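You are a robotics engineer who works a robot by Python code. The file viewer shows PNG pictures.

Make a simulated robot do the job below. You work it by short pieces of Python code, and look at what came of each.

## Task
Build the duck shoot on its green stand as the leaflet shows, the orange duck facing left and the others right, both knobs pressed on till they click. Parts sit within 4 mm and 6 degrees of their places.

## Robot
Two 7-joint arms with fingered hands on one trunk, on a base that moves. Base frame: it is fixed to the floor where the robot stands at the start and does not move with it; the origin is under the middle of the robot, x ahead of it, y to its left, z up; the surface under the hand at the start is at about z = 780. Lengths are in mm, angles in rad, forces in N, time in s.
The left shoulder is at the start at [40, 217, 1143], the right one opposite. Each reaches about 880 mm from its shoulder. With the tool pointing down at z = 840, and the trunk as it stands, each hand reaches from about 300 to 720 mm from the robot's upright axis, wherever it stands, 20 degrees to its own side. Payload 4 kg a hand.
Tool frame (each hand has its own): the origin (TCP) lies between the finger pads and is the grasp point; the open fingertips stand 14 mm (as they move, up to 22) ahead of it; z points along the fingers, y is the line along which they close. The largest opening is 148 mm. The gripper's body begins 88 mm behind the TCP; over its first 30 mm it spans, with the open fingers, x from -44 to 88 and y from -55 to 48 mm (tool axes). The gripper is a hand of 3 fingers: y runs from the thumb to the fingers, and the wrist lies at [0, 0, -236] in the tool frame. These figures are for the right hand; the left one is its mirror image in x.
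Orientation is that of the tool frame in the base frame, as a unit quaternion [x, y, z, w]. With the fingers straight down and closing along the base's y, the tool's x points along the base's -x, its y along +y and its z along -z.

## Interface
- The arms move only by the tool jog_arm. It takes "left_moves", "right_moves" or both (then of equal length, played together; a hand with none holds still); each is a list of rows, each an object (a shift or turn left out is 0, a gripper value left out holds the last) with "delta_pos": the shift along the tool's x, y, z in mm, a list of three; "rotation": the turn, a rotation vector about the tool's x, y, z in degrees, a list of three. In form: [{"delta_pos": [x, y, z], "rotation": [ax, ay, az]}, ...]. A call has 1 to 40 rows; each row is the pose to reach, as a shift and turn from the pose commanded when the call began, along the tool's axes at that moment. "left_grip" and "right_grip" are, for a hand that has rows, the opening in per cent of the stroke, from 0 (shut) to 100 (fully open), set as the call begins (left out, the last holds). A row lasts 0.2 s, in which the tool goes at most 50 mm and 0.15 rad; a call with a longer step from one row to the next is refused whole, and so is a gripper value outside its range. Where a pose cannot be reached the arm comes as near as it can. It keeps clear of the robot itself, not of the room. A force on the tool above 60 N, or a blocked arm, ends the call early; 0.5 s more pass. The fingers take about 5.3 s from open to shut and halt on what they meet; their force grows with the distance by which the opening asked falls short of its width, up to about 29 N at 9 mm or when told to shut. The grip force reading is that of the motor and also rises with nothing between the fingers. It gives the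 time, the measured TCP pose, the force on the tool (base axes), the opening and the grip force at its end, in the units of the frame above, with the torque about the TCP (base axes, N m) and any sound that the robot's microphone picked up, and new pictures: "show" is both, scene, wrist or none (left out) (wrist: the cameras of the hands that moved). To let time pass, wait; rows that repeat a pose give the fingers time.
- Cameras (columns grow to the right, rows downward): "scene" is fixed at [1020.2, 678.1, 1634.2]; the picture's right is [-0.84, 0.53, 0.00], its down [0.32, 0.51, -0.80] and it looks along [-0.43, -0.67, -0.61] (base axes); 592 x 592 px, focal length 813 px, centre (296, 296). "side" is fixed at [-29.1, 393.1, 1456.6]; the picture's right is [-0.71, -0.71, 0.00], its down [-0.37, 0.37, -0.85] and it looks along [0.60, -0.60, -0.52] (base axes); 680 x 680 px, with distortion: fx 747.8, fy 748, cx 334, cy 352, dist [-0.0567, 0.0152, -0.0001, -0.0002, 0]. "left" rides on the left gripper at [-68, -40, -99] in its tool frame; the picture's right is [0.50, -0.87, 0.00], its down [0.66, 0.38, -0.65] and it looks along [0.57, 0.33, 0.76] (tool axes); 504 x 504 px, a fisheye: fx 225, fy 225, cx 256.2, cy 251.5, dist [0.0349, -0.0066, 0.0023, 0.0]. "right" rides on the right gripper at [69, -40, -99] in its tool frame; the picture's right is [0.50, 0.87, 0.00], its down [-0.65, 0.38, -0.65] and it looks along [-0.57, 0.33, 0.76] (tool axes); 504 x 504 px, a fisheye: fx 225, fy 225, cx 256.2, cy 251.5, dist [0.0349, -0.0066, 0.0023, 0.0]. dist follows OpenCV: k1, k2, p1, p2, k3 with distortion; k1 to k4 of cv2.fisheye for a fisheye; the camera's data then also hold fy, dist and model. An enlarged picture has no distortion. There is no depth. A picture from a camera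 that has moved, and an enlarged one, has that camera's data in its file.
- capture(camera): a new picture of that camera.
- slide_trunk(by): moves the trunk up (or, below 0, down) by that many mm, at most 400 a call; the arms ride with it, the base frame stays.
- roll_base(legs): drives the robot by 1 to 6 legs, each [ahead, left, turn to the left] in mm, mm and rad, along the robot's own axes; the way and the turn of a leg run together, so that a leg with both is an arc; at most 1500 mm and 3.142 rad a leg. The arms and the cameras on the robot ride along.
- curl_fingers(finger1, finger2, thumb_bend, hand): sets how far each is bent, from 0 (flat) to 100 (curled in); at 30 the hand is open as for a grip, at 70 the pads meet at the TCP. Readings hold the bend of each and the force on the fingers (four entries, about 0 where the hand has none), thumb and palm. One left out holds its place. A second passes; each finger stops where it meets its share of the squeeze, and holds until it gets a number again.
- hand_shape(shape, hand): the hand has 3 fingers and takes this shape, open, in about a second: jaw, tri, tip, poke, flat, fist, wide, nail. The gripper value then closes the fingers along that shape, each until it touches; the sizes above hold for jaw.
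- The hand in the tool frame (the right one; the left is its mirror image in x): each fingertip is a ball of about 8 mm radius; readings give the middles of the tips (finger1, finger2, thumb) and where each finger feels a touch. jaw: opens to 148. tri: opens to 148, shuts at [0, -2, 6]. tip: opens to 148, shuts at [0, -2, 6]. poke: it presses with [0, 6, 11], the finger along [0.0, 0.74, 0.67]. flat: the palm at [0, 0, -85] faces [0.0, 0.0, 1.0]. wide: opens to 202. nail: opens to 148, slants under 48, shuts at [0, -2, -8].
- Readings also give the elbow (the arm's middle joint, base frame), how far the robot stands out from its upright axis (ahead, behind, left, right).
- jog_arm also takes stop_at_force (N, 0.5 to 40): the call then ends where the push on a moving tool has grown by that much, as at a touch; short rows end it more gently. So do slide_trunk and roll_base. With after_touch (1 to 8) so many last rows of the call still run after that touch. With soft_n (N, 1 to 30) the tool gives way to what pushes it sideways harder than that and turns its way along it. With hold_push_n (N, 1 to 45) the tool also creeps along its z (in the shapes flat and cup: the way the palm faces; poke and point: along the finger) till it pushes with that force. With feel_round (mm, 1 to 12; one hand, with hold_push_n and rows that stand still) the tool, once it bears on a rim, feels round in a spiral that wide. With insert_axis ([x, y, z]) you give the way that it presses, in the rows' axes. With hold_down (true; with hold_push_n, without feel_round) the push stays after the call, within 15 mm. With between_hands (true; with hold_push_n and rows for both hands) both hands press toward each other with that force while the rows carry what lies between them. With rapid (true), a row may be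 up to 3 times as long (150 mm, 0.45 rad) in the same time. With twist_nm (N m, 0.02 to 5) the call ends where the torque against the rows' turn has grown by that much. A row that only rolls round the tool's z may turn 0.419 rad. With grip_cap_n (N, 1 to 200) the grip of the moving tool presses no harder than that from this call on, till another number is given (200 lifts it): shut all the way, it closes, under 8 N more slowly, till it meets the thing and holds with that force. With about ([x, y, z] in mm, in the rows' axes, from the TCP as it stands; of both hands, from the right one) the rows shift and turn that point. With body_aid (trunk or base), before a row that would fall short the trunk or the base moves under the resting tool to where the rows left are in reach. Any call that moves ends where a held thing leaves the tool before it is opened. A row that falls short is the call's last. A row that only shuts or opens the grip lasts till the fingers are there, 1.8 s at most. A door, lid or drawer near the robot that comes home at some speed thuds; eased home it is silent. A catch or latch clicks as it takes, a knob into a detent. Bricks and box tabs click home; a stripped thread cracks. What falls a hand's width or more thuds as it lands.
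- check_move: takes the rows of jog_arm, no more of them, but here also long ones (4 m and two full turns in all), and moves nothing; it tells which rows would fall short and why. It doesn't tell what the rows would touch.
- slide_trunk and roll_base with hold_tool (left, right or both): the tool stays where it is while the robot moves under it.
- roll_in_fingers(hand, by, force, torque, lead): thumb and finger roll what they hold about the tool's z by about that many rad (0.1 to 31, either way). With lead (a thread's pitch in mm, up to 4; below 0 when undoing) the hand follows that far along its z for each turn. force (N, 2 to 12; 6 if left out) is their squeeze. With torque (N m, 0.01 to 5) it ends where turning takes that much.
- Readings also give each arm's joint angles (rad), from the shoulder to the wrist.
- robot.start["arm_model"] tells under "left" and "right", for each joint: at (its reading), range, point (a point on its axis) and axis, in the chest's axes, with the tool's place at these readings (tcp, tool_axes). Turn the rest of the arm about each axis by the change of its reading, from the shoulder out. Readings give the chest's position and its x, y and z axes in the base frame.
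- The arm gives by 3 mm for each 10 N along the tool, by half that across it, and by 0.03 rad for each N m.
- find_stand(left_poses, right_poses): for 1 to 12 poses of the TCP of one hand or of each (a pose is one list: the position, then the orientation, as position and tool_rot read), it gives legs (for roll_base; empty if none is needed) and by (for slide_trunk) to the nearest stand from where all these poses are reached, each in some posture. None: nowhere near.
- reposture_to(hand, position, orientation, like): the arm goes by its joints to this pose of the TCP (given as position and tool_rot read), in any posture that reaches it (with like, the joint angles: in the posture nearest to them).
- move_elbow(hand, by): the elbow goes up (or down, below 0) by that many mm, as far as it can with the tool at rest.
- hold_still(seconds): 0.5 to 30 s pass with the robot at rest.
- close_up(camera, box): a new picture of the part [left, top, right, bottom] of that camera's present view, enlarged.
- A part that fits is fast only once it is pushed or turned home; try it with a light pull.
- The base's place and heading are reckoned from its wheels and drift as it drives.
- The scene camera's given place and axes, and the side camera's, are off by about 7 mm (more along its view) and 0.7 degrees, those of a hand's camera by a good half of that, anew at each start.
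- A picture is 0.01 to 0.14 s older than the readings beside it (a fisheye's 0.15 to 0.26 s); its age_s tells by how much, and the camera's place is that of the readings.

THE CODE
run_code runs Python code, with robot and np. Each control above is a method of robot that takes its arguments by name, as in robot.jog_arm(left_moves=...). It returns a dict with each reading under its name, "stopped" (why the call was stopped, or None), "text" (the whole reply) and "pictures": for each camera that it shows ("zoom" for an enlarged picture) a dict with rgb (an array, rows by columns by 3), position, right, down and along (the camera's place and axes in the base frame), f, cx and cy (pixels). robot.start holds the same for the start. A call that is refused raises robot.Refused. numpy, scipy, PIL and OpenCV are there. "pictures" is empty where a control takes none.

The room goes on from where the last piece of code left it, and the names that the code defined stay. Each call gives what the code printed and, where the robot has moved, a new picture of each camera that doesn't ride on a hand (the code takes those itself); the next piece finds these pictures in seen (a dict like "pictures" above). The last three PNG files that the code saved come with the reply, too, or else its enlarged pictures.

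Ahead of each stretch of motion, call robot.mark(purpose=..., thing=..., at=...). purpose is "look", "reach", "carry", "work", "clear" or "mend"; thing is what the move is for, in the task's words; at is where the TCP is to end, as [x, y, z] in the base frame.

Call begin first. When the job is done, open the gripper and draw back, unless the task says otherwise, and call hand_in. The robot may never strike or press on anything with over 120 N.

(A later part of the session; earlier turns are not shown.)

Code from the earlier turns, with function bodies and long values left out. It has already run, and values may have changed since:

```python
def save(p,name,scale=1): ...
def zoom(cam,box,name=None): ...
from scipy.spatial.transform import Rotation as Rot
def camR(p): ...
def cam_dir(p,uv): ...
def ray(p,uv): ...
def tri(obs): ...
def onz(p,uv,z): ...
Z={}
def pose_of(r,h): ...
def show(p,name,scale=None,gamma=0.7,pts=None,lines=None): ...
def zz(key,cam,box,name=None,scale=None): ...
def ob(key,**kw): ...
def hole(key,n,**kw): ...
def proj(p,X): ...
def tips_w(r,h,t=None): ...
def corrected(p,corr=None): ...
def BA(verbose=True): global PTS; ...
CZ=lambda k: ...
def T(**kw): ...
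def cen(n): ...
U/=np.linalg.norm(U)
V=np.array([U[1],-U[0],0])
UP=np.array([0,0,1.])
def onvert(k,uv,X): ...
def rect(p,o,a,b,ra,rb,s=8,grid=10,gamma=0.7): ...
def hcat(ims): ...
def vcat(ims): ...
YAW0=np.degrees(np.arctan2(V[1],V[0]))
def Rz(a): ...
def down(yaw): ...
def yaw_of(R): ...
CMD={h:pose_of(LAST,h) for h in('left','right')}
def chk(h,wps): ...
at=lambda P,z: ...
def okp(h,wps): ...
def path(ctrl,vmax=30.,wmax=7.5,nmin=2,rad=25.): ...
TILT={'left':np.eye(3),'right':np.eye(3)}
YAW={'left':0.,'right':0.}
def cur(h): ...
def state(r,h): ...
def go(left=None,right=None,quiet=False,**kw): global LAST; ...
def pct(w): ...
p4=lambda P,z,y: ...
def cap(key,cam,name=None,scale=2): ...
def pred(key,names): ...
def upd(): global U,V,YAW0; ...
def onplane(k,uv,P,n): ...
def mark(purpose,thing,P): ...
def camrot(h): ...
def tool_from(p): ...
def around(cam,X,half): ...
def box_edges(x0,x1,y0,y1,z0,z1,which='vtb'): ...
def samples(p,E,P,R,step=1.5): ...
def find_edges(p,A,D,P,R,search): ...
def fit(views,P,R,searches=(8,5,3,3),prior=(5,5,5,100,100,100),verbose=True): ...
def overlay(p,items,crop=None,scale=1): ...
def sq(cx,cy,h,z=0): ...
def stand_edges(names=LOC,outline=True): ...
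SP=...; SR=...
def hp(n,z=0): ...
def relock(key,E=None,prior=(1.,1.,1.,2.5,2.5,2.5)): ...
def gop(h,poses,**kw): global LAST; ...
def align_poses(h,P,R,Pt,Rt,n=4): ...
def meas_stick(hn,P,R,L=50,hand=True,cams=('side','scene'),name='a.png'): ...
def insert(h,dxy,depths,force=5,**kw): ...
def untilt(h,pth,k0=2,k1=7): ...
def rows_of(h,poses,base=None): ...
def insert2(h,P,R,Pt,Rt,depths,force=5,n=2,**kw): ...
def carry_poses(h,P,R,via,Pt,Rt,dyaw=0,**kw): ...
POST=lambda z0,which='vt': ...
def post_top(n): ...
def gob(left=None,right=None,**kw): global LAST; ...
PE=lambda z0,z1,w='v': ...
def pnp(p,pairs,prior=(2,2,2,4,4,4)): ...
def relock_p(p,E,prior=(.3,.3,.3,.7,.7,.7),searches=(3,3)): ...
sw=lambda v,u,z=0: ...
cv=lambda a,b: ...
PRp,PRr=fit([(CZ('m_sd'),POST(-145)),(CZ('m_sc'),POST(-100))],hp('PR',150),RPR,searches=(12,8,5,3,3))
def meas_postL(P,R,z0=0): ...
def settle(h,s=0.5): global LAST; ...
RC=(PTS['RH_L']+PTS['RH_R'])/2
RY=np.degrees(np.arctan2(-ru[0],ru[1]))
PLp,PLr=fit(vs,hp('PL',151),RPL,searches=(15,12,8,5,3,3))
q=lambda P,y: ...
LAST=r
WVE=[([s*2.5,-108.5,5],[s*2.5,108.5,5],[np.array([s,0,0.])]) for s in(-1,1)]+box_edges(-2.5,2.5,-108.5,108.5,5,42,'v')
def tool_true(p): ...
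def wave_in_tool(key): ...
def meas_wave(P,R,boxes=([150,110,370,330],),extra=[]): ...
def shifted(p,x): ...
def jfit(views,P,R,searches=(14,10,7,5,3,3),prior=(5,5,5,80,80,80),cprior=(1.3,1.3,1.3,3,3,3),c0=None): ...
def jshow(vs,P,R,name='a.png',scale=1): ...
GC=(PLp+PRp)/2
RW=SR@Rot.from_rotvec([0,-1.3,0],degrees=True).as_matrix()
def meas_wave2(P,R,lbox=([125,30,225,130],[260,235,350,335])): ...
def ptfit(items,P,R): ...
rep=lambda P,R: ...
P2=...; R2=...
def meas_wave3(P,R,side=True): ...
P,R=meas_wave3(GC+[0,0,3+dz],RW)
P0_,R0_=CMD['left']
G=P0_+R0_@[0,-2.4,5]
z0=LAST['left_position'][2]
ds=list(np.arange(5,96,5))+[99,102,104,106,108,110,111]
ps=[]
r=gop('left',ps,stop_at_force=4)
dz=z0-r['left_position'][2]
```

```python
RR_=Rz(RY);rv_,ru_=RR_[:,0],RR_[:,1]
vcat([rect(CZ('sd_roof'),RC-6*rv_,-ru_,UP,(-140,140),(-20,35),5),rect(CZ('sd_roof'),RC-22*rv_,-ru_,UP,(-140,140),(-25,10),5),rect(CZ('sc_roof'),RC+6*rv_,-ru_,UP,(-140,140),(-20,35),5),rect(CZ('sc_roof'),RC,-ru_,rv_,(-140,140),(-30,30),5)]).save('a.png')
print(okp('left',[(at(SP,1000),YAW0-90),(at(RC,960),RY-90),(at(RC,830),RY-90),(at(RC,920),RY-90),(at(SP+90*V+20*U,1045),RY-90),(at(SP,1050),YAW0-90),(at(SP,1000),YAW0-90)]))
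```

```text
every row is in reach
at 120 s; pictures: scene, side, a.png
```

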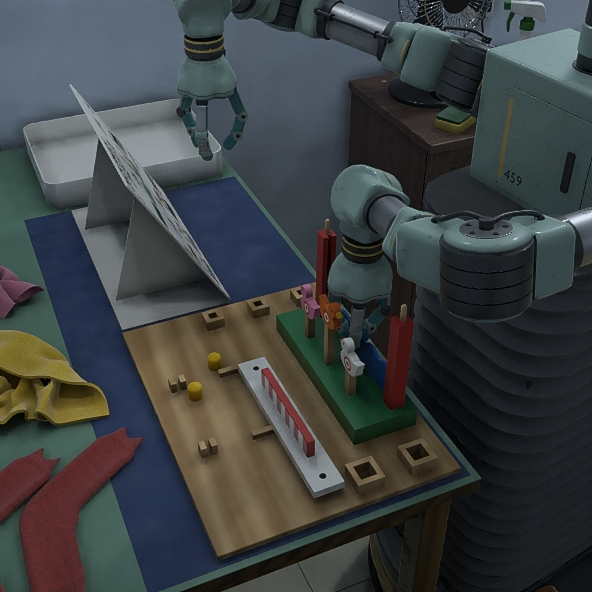

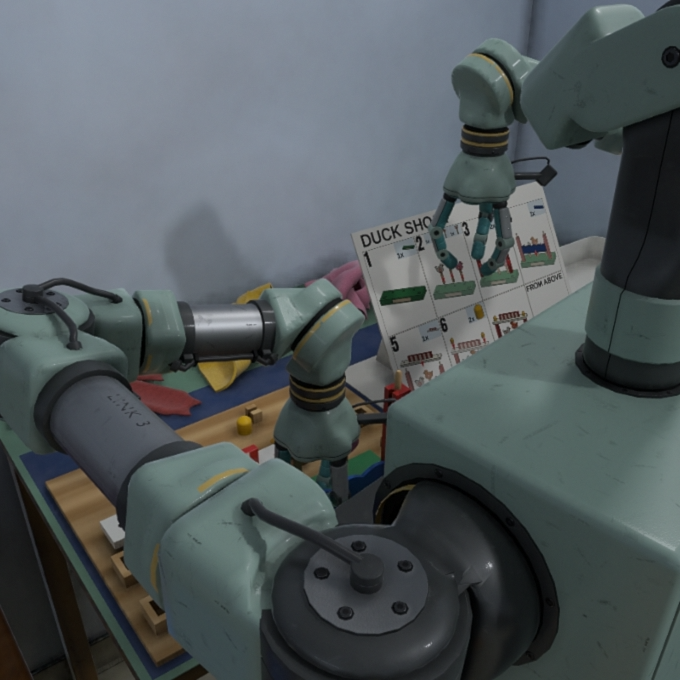

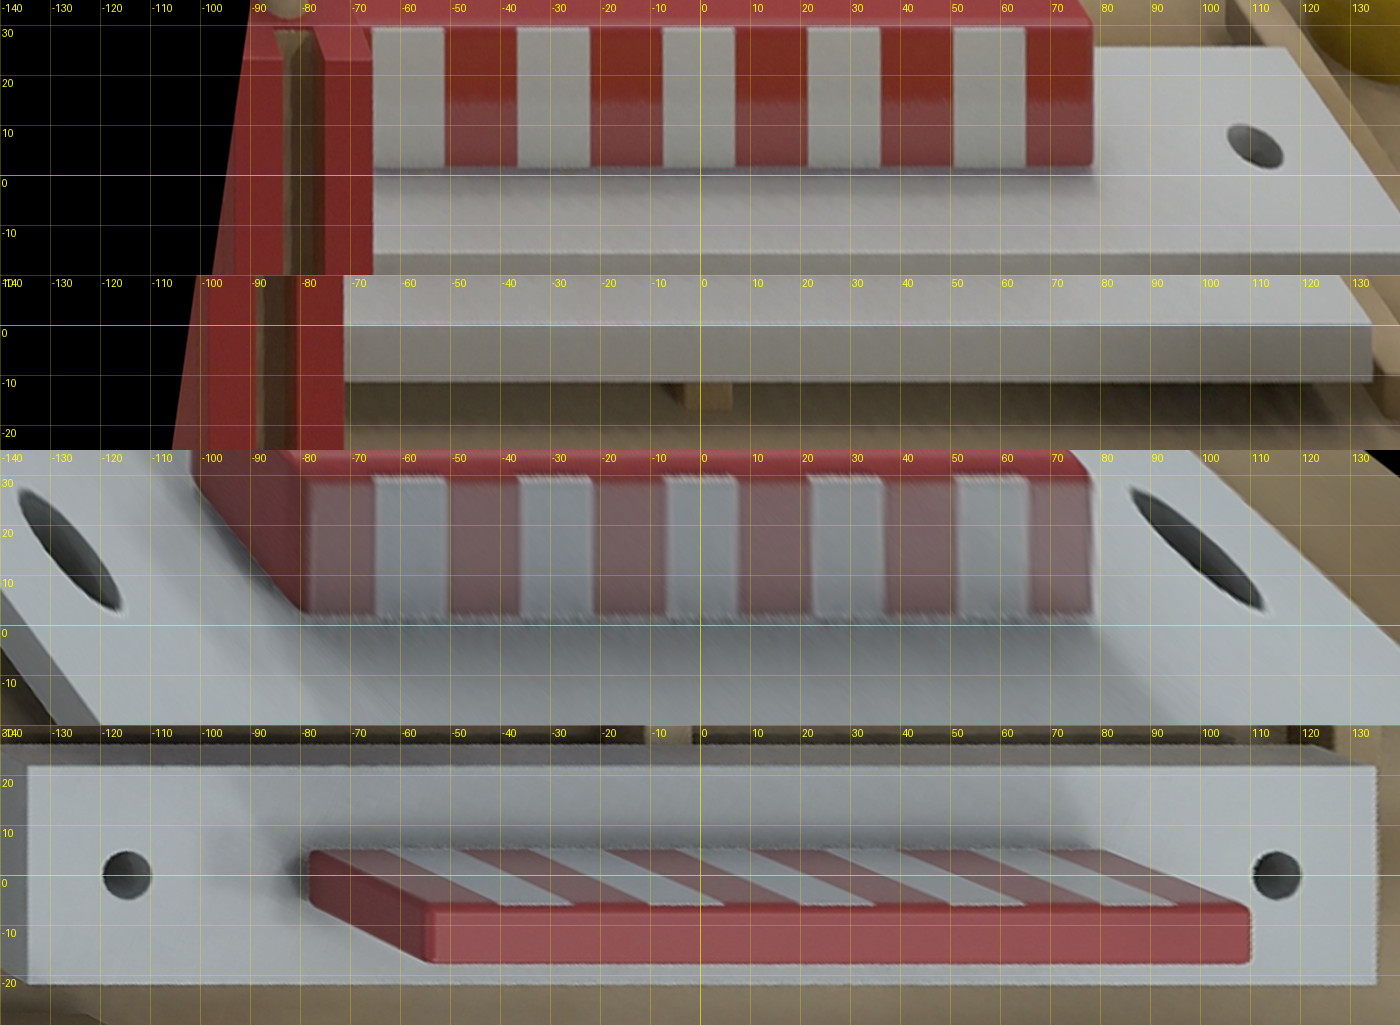

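```python
c=cur('left')
mark('clear','blue wave',at(c,990))
r=go(left=[c],left_grip=pct(22))
c2=c.copy();c2[:3]+=-4*V
pth=path([c,p4(c,c[2]+30,c[3]),p4(c2,c[2]+50,c[3]),p4(c2,950,c[3])],vmax=20,rad=8)
r=go(left=pth)
gR=at(RC+4.6*rv_,833.5);YR=RY-90;EL=np.array([1.2,1.8,2.8])
mark('reach','roof',gR)
c=cur('left')
r=gop('left',untilt('left',path([c,p4(c,995,c[3]),p4(gR-EL,990,YR),p4(gR-EL,868,YR)],vmax=28,rad=[22,35])),left_grip=pct(42))
ROOF=box_edges(-22,22,-135,135,-12,0,'vtb')
def circ(cx,cy,r_,z,n=12): return [([cx+r_*np.cos(a),cy+r_*np.sin(a),z],[cx+r_*np.cos(a+2*np.pi/n),cy+r_*np.sin(a+2*np.pi/n),z],[UP]) for a in np.arange(n)*2*np.pi/n]
ROOF+=circ(0,115,4.95,0)+circ(0,-115,4.95,0)
for k in range(10):
    for s in(-1,1): ROOF.append(([s*6,-65.45+14.545*k,3],[s*6,-65.45+14.545*k,28],[np.array([s,0,0.])]))
RP,RRm=fit([(CZ(k),ROOF) for k in('sc_w1','sc_w2','sd_w1','r_rf','l_po1')],RC,RR_,searches=(4,3,3));print(RP,Rot.from_matrix(RR_.T@RRm).as_rotvec(degrees=True))
zz('m_l0','left',[170,100,350,280]);zz('m_sc','scene',around('scene',at(RC,830),85))
P_,R_=fit([(CZ('m_l0'),ROOF)],RP,RRm,searches=(12,8,5,3,3),prior=(5,5,1,1,1,20))
Pt,Rt=tool_from(Z['m_l0']);BIASL=-1.7*np.array([0.5,-0.866,0]);print('roof in tool',Rt.T@(P_-Pt)+BIASL,Pt)
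hcat([overlay(CZ('m_l0'),[(ROOF,P_,R_)],scale=1.5),overlay(CZ('m_sc'),[(ROOF,RP,RRm)],scale=1.3)]).save('a.png')
```

```text
left t 121.0 P [451.5 -62.  856.9] err [0.66 1.24 2.41] rot err mrad [-1.44  1.69  2.85] F [0.2, 0.1, 0.6] M [0.0, 0.03, 0.0] w 22.1 gf 0.1 ff [0.0, 0.0, 0.0, 0.0, 0.0, 0.0] tips [[-15.9, 9.4, 6.0], [15.2, 8.9, 6.2], [0.3, -19.5, 6.4]] stopped None
  extra {'left_mean force': [-0.03, 0.3, 1.1], 'right_mean force': [-0.19, 0.04, -0.03], "left joints allow a turn about the tool's z of": [1.222, -5.411]}
left t 123.0 P [449.7 -61.4 952.2] err [2.82 1.27 2.2 ] rot err mrad [-1.46  1.67  4.17] F [0.2, 0.0, 0.0] M [0.0, 0.02, -0.02] w 22.1 gf 0.0 ff [0.0, 0.0, 0.0, 0.1, 0.0, 0.1] tips [[-15.9, 9.4, 6.0], [15.2, 8.9, 6.2], [0.3, -19.5, 6.4]] stopped None
  extra {"left joints allow a turn about the tool's z of": [1.047, -5.585]}
left t 126.5 P [610.6  -9.7 869.5] err [1.15 3.03 1.5 ] rot err mrad [-1.32  1.5  -0.25] F [0.0, 0.3, 0.3] M [0.03, 0.0, 0.0] w 42.5 gf 0.1 ff [0.0, 0.1, 0.0, 0.1, 0.1, 0.0] tips [[-24.5, 13.9, 6.2], [25.2, 13.8, 6.1], [0.3, -28.3, 6.1]] stopped None
fit n [176, 237, 183, 161, 107] med res 0.26 dx [ 0.01  0.26  0.34  2.44  2.84 -0.6 ]
[606.1  -10.07 812.03] [ 0.12  0.18 -0.03]
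fit n [147] med res 0.54 dx [-1.2  -0.6  -2.98  0.03 26.75 -2.47]
roof in tool [-2.7  -3.26 61.09] [610.1   -9.38 870.11]
at 126 s; pictures: scene, side, a.png
```

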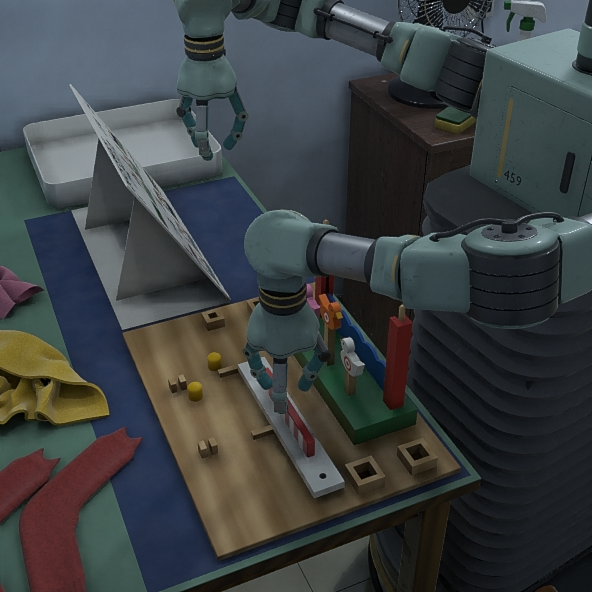

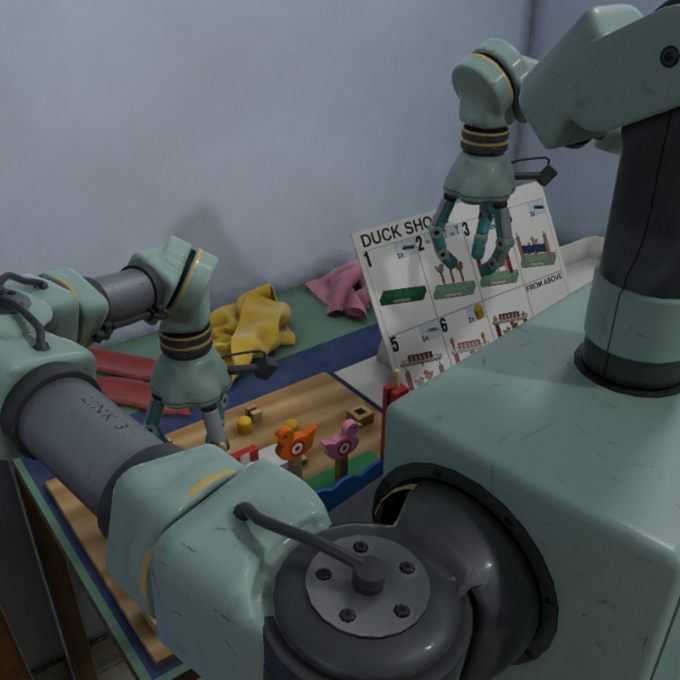

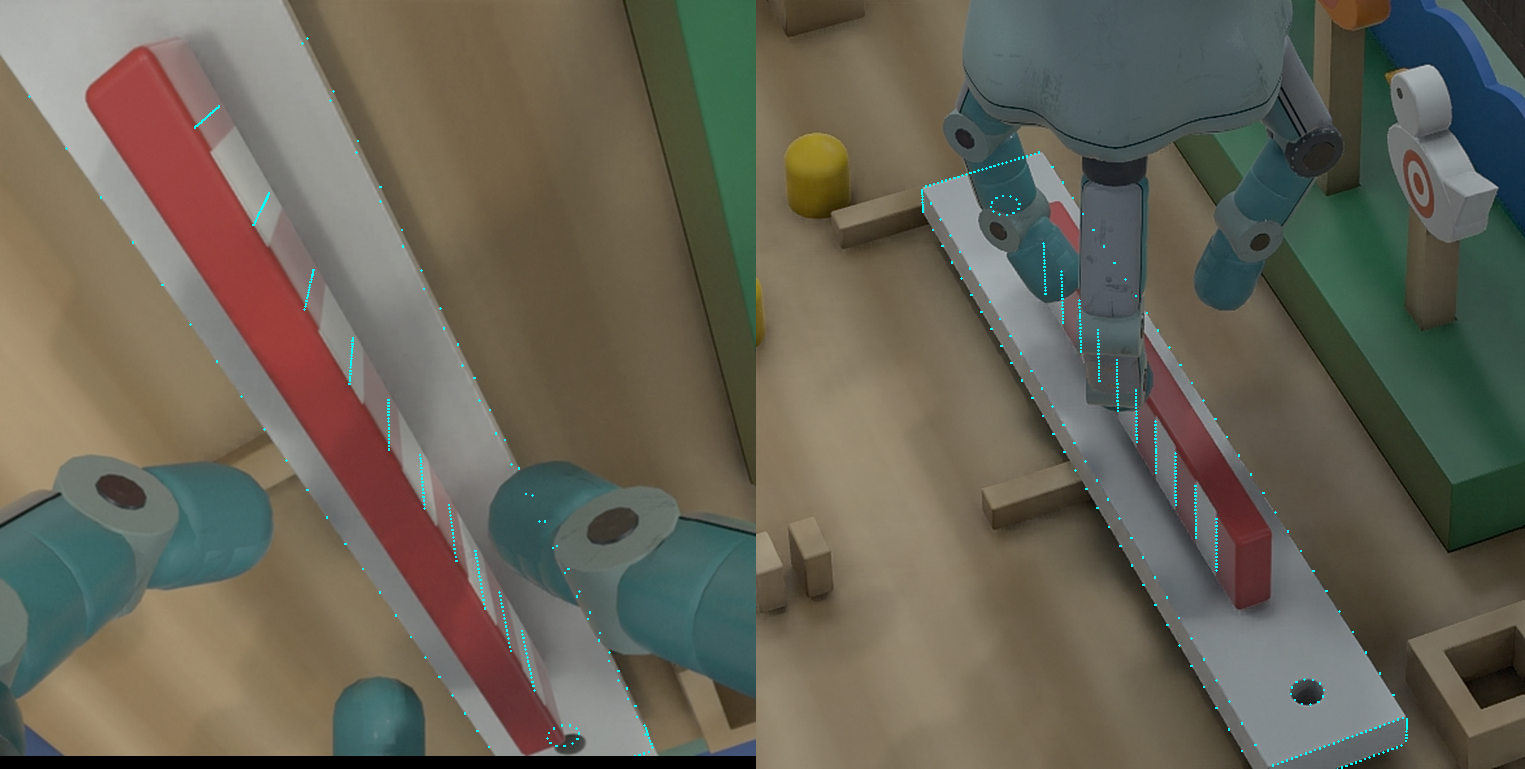

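```python
def mfit(vs,P,R,prior=(3,3,3,20,20,20),st=2.,offs=None,searches=(6,5,3,3)):
    best=None
    for d in offs or ([0,0,0],[0,1,0],[0,-1,0],[1,0,0],[-1,0,0],[0,0,1],[0,0,-1],[0,2,0],[0,-2,0]):
        P_,R_=fit(vs,P+SR@d*st,R,searches=searches,prior=prior,verbose=False);sc=0;tot=0
        for p,E in vs:
            A,D=samples(p,E,P_,R_);u,n,ok=find_edges(p,A,D,P_,R_,3);sc+=(ok&(np.abs(((proj(p,P_+A@R_.T)-u)*n).sum(1))<0.8)).sum();tot+=len(A)
        if best is None or sc>best[0]:best=(sc,P_,R_,tot)
    print('score',best[0],best[3]);return best[1],best[2]
P_,R_=mfit([(CZ('m_l0'),ROOF)],RP,RRm,prior=(3,3,1,2,2,5))
o=Rt.T@(P_+[0,0,16]-Pt)+BIASL;print('roof in tool',o,Rot.from_matrix(R_@RRm.T).as_rotvec(degrees=True))
assert abs(o[0])<4 and abs(o[1]+4.6)<3
c=cur('left');g=c.copy();g[:3]+=ru_*o[0]+rv_*(o[1]+4.6);g[2]=831.5
r=go(left=path([c,p4(g,855,YR),g],vmax=14,rad=5))
zz('m_l0','left',[170,130,350,310]);Pt,Rt=tool_from(Z['m_l0'])
P_,R_=mfit([(CZ('m_l0'),ROOF)],RP,RRm,prior=(3,3,1,2,2,5));o=Rt.T@(P_+[0,0,16]-Pt)+BIASL;print('roof in tool',o,Pt)
zz('m_sc','scene',around('scene',at(RC,830),60))
hcat([overlay(CZ('m_l0'),[(ROOF,P_,R_)],scale=1.5),overlay(CZ('m_sc'),[(ROOF,RP,RRm)],scale=1.3)]).save('a.png')
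```

```text
score 202 348
roof in tool [ 0.82 -3.59 44.91] [ 0.16 -0.01 -0.01]
left t 128.2 P [611.3 -10.1 834.3] err [0.73 1.95 2.8 ] rot err mrad [-1.32  1.5  -0.25] F [0.5, 0.4, 0.4] M [0.03, 0.01, 0.0] w 42.5 gf 0.0 ff [0.0, 0.0, 0.0, 0.1, 0.0, 0.0] tips [[-24.5, 13.9, 6.2], [25.2, 13.8, 6.1], [0.3, -28.3, 6.1]] stopped None
  extra {"left joints allow a turn about the tool's z of": [0.524, -5.934]}
score 209 348
roof in tool [ 0.46 -4.63  6.93] [612.72  -9.45 832.83]
at 128 s; pictures: scene, side, a.png
```

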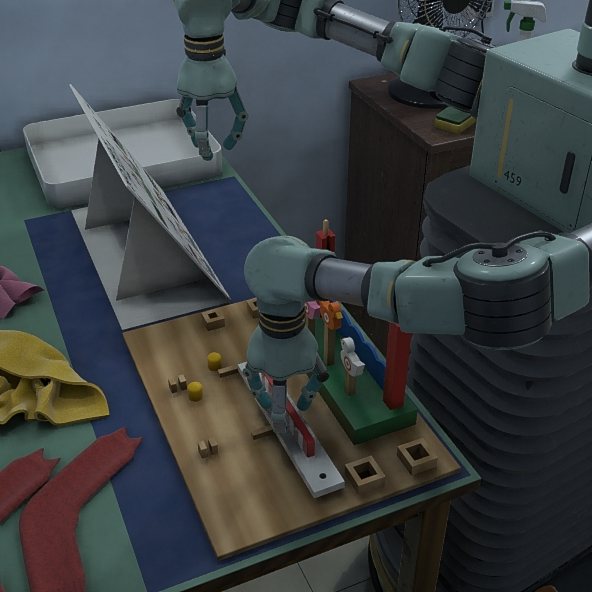

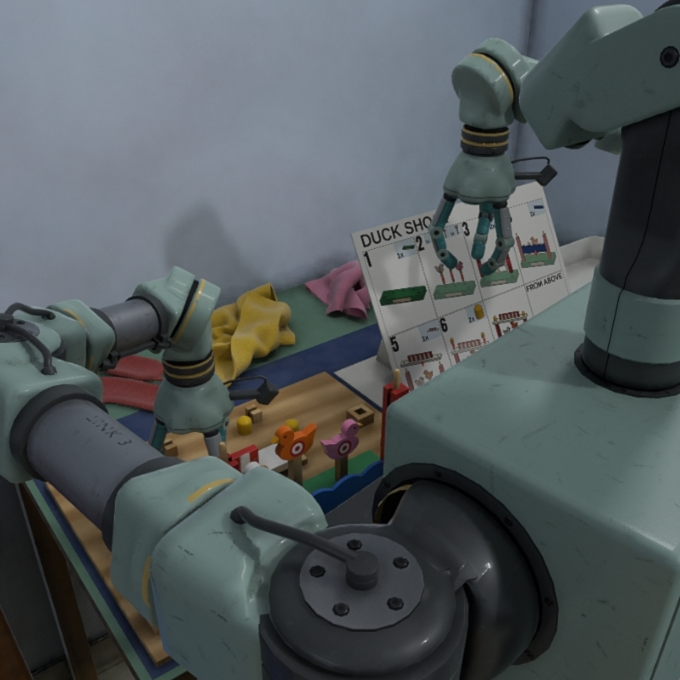

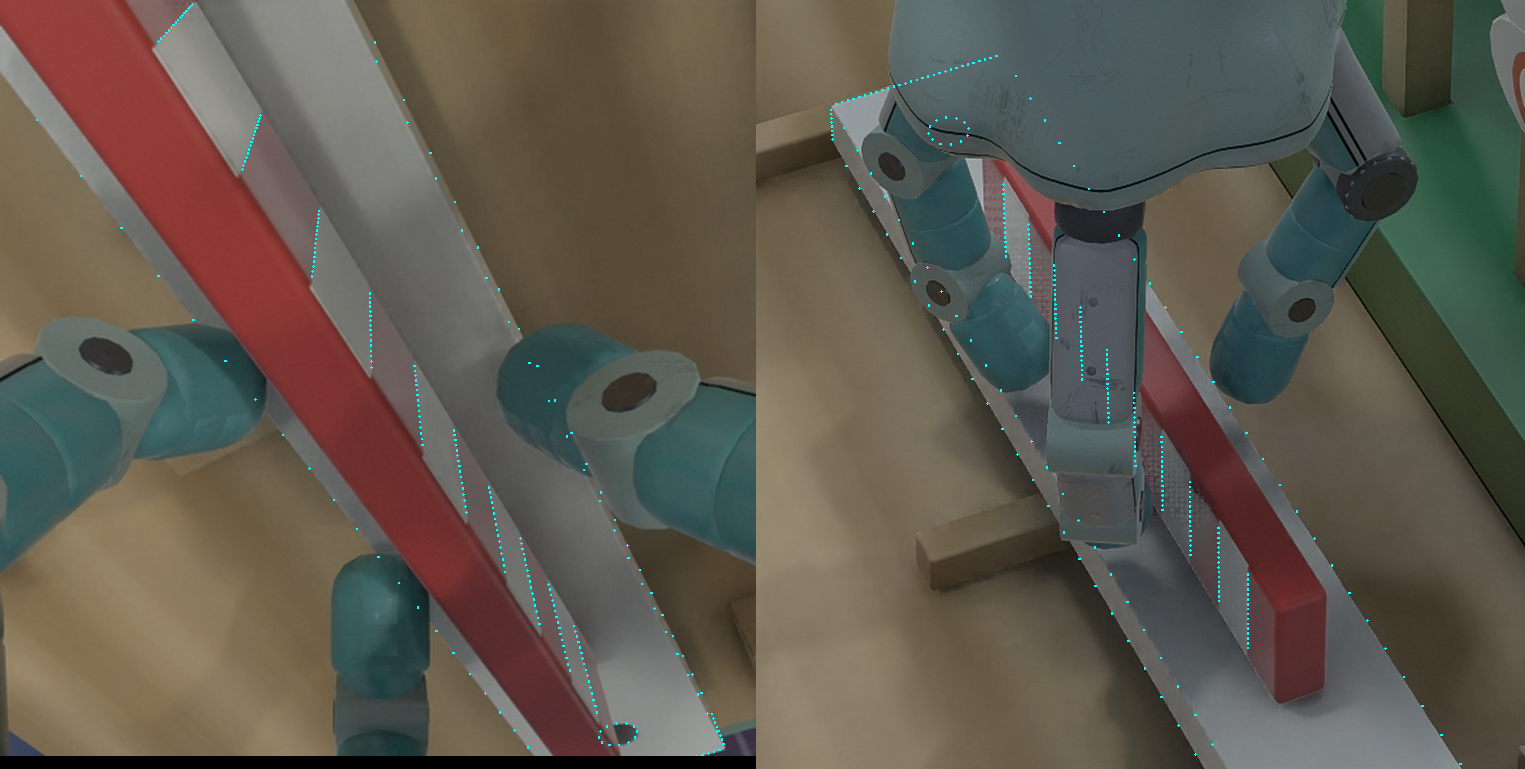

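```python
r=go(left=[cur('left')],left_grip=0,grip_cap_n=18)
assert r['left_grip_force']>12 and r['left_gripper_width']>8
mark('carry','roof',at(GC+4*V,1005))
c=cur('left')
r=go(left=[c+[0,0,dz,0] for dz in(2,6,12,19,25,28,28)])
zz('m_l0','left',[170,130,350,310]);zz('m_l1','left',[130,10,250,130]);zz('m_sc','scene',around('scene',at(RC,840),85));zz('m_sd','side',around('side',at(RC-90*U,845),56))
P,R=mfit([(CZ('m_sc'),ROOF),(CZ('m_sd'),ROOF)],RP+[0,0,29],RRm,searches=(10,8,5,3,3),prior=(3,3,3,40,40,40))
print(RRm.T@(P-RP),Rot.from_matrix(RRm.T@R).as_rotvec(degrees=True))
jshow([(CZ(k),ROOF,[]) for k in('m_sc','m_sd','m_l0')],P,R)
```

```text
left t 130.3 P [611.2 -10.3 833.9] err [0.63 1.75 2.4 ] rot err mrad [-1.32  1.5  -0.25] F [-0.2, -0.4, 0.2] M [-0.01, 0.02, 0.03] w 15.8 gf 18.4 ff [0.0, 15.4, 0.0, 0.1, 16.2, 0.1] tips [[-6.6, 5.5, 2.1], [4.8, 6.3, 3.0], [-0.4, -17.1, 5.3]] stopped None
  extra {'left_mean force': [0.35, 0.15, 0.2], 'left_touch': [None, [2.5, 1.2, 3.6], [0.1, -11.6, 5.6]], 'right_mean force': [-0.06, -0.13, -0.19], "left joints allow a turn about the tool's z of": [0.524, -5.934]}
left t 132.1 P [612.4  -9.7 861.5] err [1.83 2.35 2.  ] rot err mrad [-1.32  1.5  -0.25] F [-0.1, 0.0, -0.7] M [-0.01, -0.02, 0.01] w 15.7 gf 18.4 ff [0.0, 0.1, 0.1, 0.1, 16.0, 0.0] tips [[-6.6, 5.5, 2.1], [4.8, 6.3, 3.0], [-0.4, -17.1, 5.3]] stopped None
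  extra {'left_touch': [None, None, [-0.5, -12.9, 5.1]], "left joints allow a turn about the tool's z of": [0.524, -5.934]}
score 342 770
[ 0.53 -0.09 29.23] [-0.27 -3.11 -0.6 ]
at 132 s; pictures: scene, side, a.png
```

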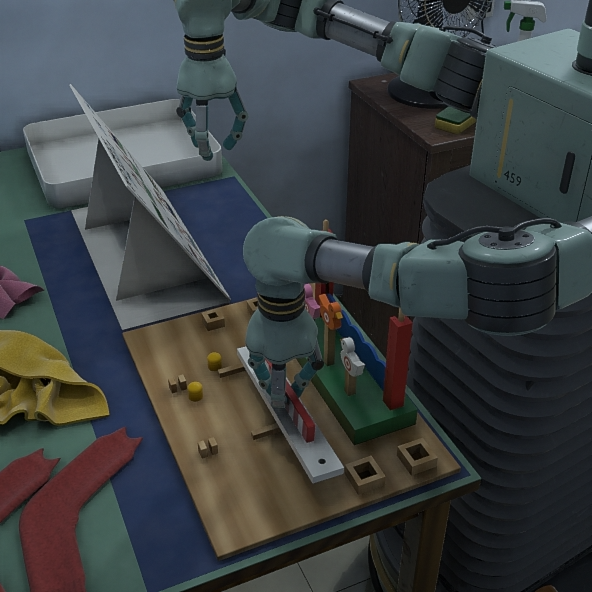

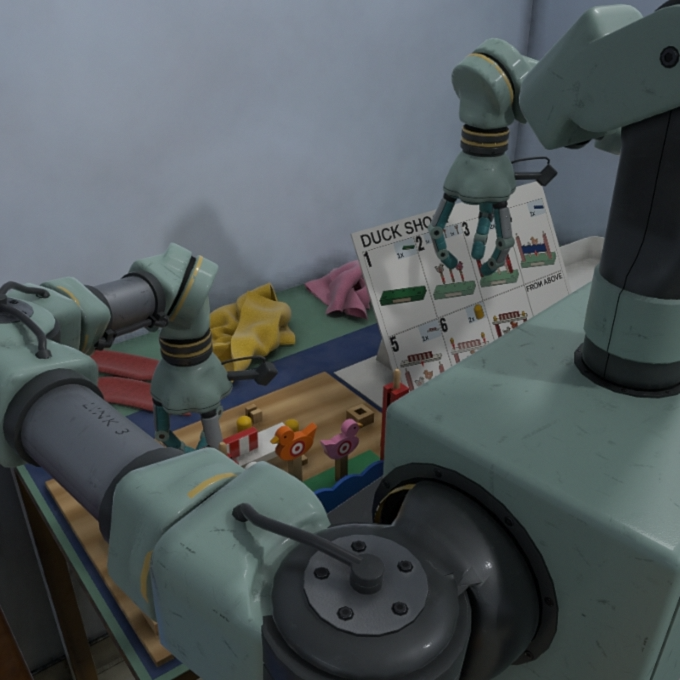

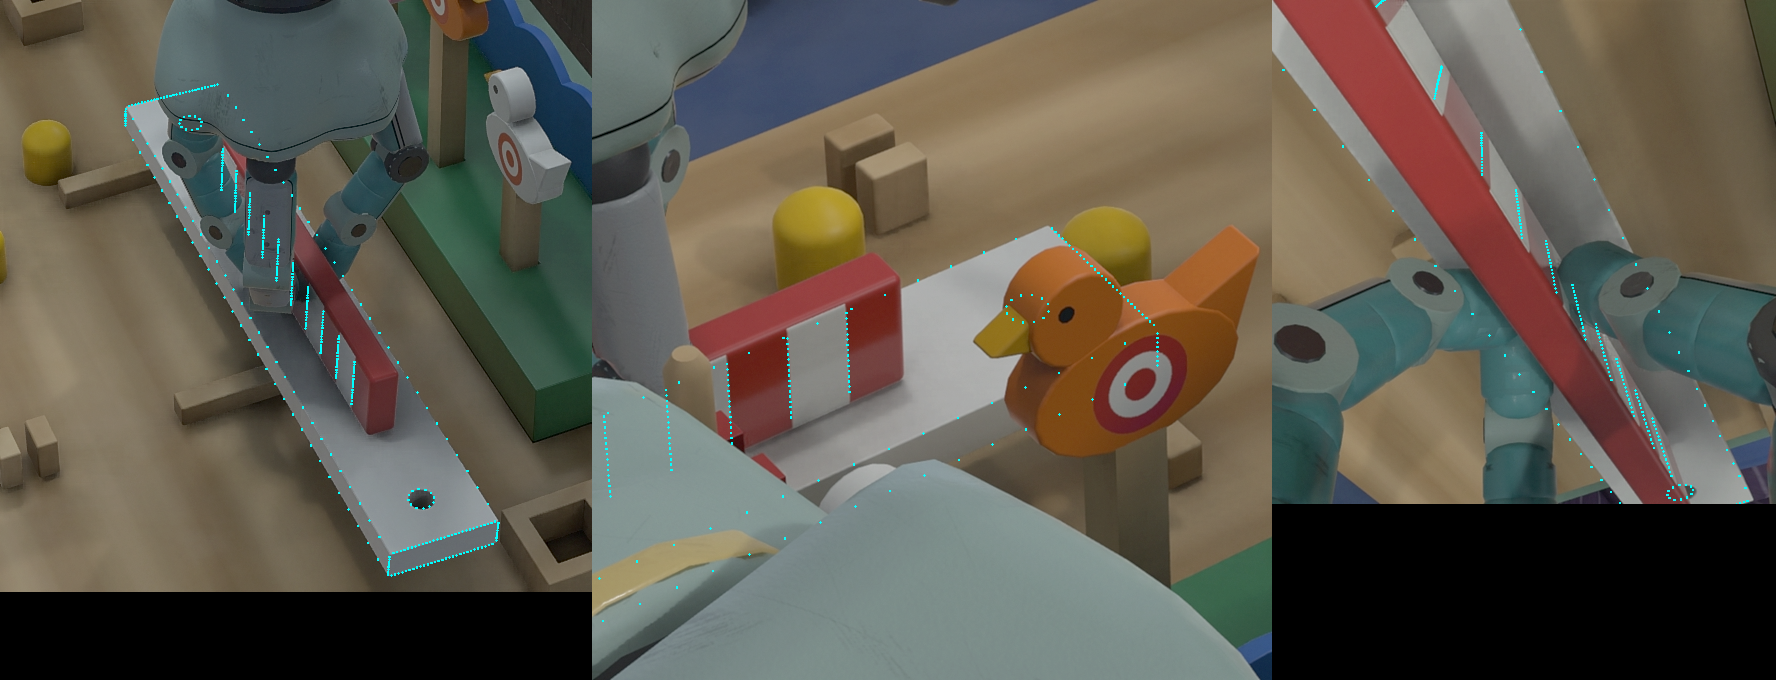

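```python
RfP,RfR=P,R
ims=[]
for k,cam,X in(('tL_sc','scene',PLp),('tL_sd','side',PLp),('tR_sc','scene',PRp),('tR_sd','side',PRp)):
    zz(k,cam,around(cam,X+[0,0,12],25 if cam=='scene' else 29));ims.append(overlay(CZ(k),[(POST(-30),X,SR),(circ(0,0,2.2,24,8),X,SR)]));print(k,proj(CZ(k),X+[0,0,24]))
hcat(ims[:2]).save('a.png');hcat(ims[2:]).save('b.png')
```

```text
tL_sc [[308.27 210.02]]
tL_sd [[334.59 230.87]]
tR_sc [[309.48 216.3 ]]
tR_sd [[356.12 247.7 ]]
at 132 s; pictures: a.png, b.png
```

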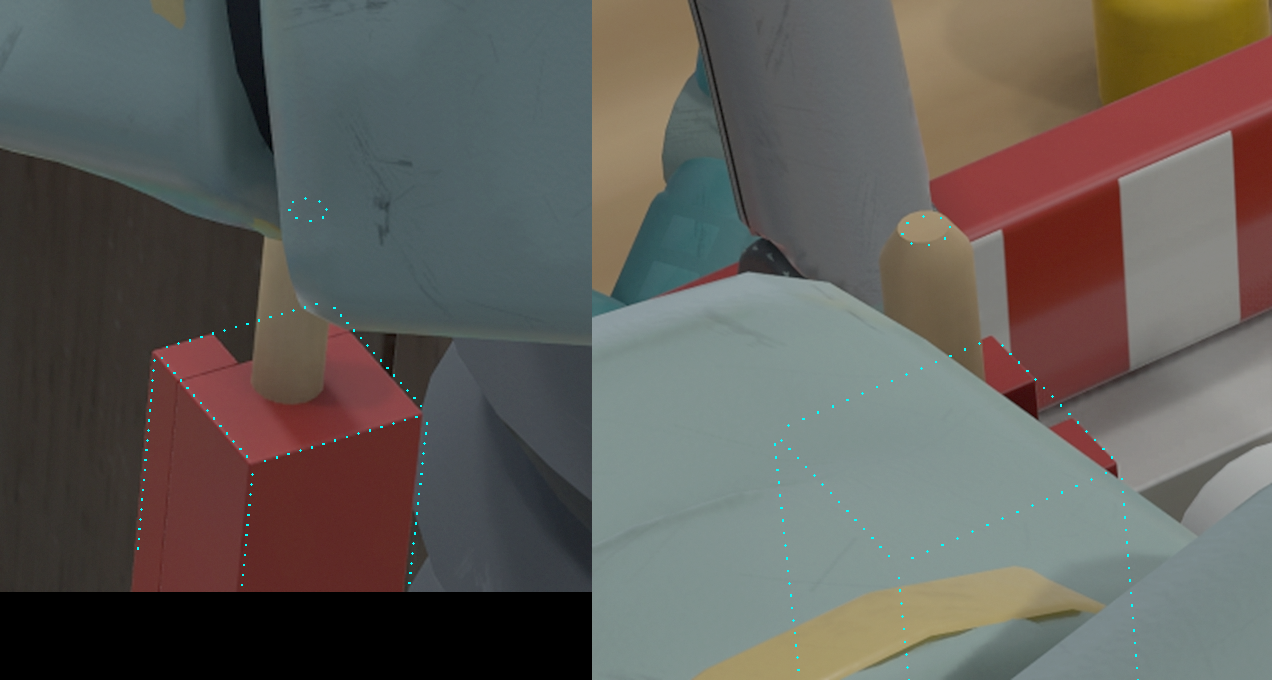

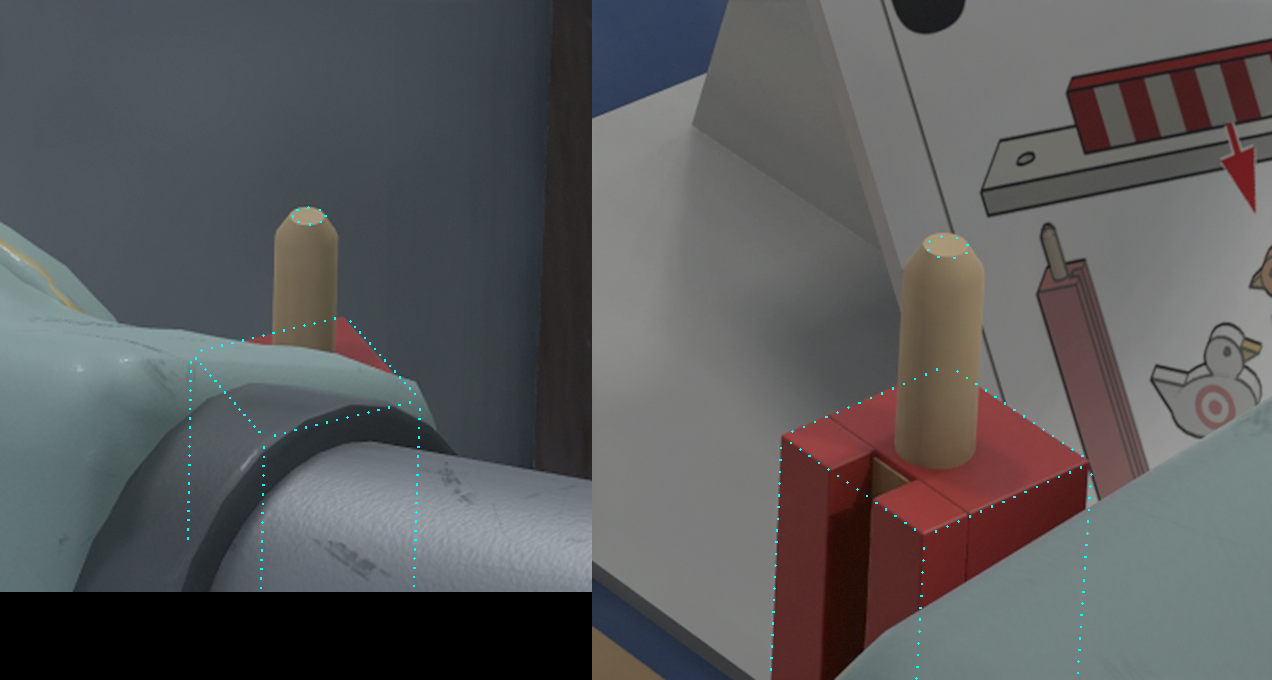

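```python
P,R=RfP,RfR
ps=carry_poses('left',P,R,[p4(P,920,0),p4(SP+105*V+45*U,1028,0),p4(GC,1030,0)],at(GC,1013),SR,vmax=26,rad=[40,45,15])
t=robot.check_move(left_moves=rows_of('left',ps))['text'];print(t);assert 'short' not in t
YAW['left']=YAW0-90
r=gop('left',ps+[ps[-1]])
def meas_roof(P,R):
    zz('m_sc','scene',around('scene',P+[0,0,0],85));zz('m_sd','side',around('side',P+[0,0,5]-35*U,100))
    vs=[(CZ('m_sc'),ROOF),(CZ('m_sd'),ROOF)]
    P,R=mfit(vs,P,R)
    print('holes',SR.T@(P+R@[0,115,-12]-PLp),SR.T@(P+R@[0,-115,-12]-PRp),'rot',Rot.from_matrix(SR.T@R).as_rotvec(degrees=True))
    jshow([(p,E,[]) for p,E in vs],P,R,'a.png',1.2);return P,R
P,R=meas_roof(at(GC,1013),SR)
```

```text
every row is in reach
left fingertips at the last pose, as now bent (base frame): [[462.0, -69.0, 1030.0], [463.0, -58.0, 1030.0], [439.0, -60.0, 1029.0]]
left t 135.7 P [ 455.1  -60.6 1034.6] err [0.12 3.37 3.59] rot err mrad [-3.27  3.22  0.8 ] F [0.0, 1.0, -1.1] M [0.06, 0.01, -0.02] w 15.6 gf 17.9 ff [0.0, 0.1, 0.1, 0.0, 16.1, 0.0] tips [[-6.6, 5.5, 2.1], [4.8, 6.3, 3.0], [-0.4, -17.1, 5.3]] stopped None
  extra {'left_touch': [None, None, [-0.1, -11.6, 5.3]]}
score 483 770
holes [-0.51  0.31 31.36] [-0.66  0.56 31.75] rot [-0.09 -0.13 -0.  ]
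at 136 s; pictures: scene, side, a.png
```

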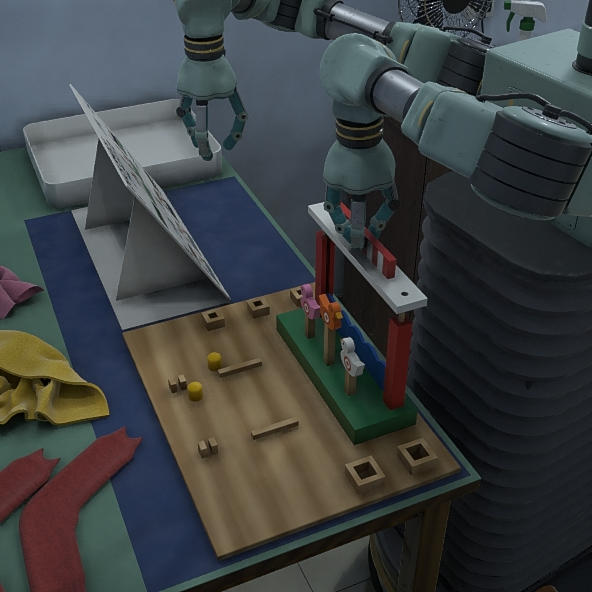

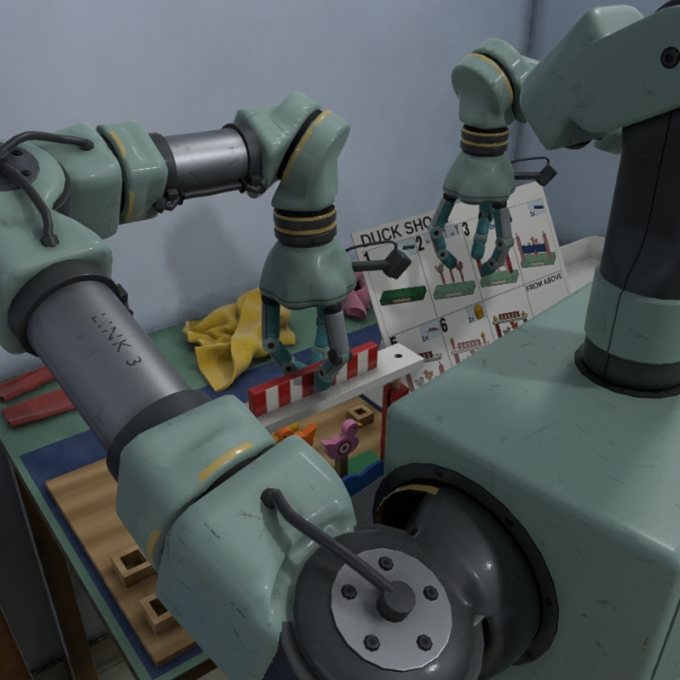

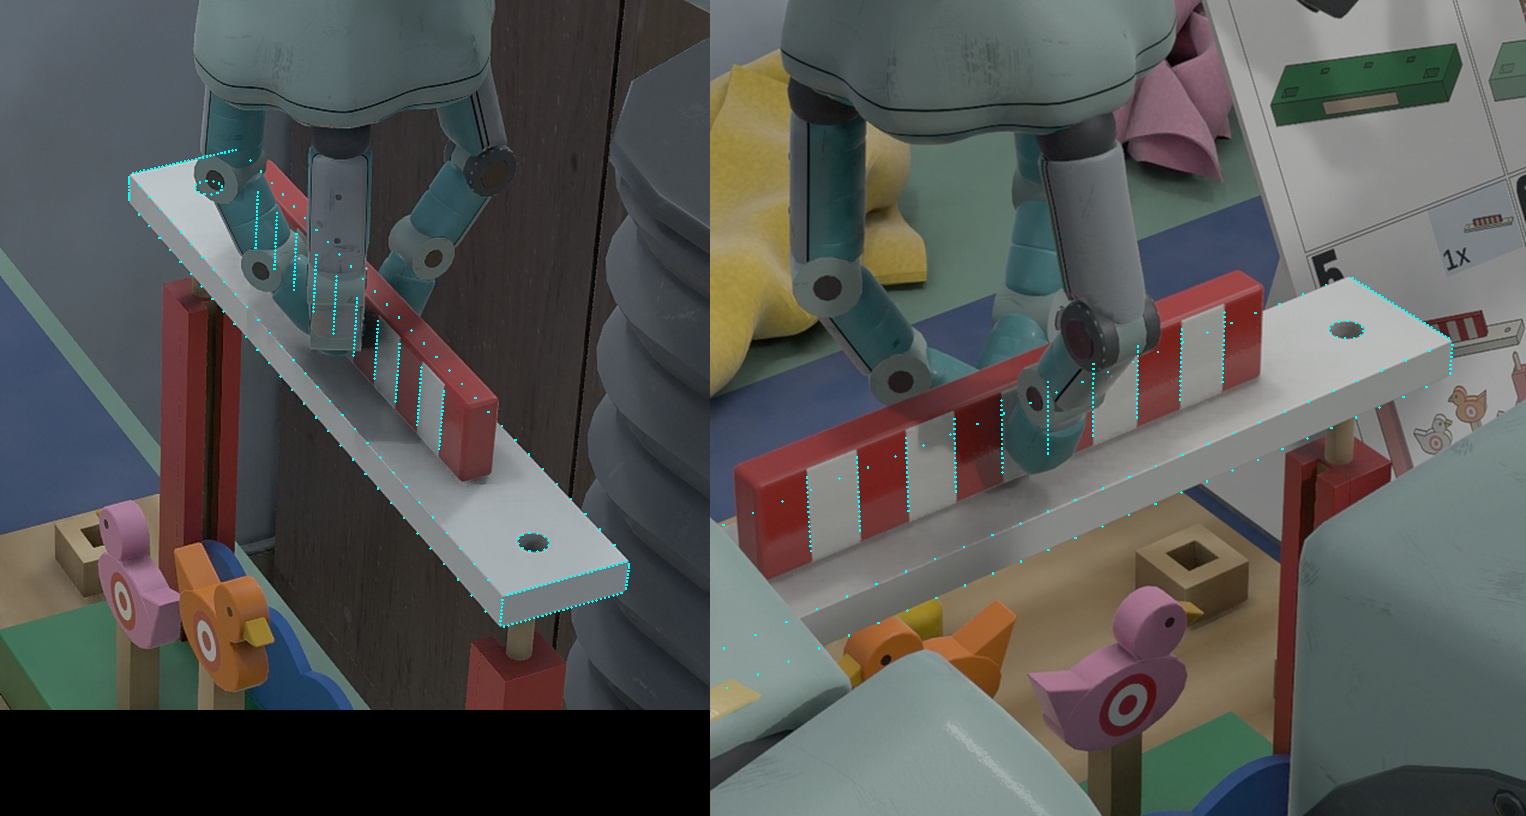

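```python
z0=LAST['left_position'][2];zP=P[2]
r=insert2('left',P,R,at(GC,1009.5)-0.2*V,R,[1.5,3,5,7,10,14,18,21,24,26,28,30,31,32],force=4,n=2)
P,R=meas_roof(at(GC,zP+LAST['left_position'][2]-z0),SR)
```

```text
left t 139.1 P [ 456.8  -62.8 1003.2] err [1.48 1.68 9.2 ] rot err mrad [-1.76  4.53  0.77] F [0.4, -0.1, 0.3] M [-0.01, 0.05, 0.03] w 15.7 gf 18.3 ff [0.0, 0.0, 0.1, 0.1, 16.5, 0.1] tips [[-6.6, 5.5, 2.1], [4.8, 6.3, 3.0], [-0.4, -17.1, 5.3]] stopped stopped in row 15 (left hand): the force on the tool changed by as much as was asked; the commanded pose now lies on the row's line, as far along as the tool got
  extra {'left_touch': [None, None, [1.2, -11.9, 5.1]], 'stopped in row 15 (left hand)': "the force on the tool changed by as much as was asked; the commanded pose now lies on the row's line, as far along as the tool got"}
went down 31.399999999999864
score 470 770
holes [ 1.34 -0.76  0.46] [ 1.05 -0.51  0.01] rot [ 0.12  0.15 -0.04]
at 139 s; pictures: scene, side, a.png
```

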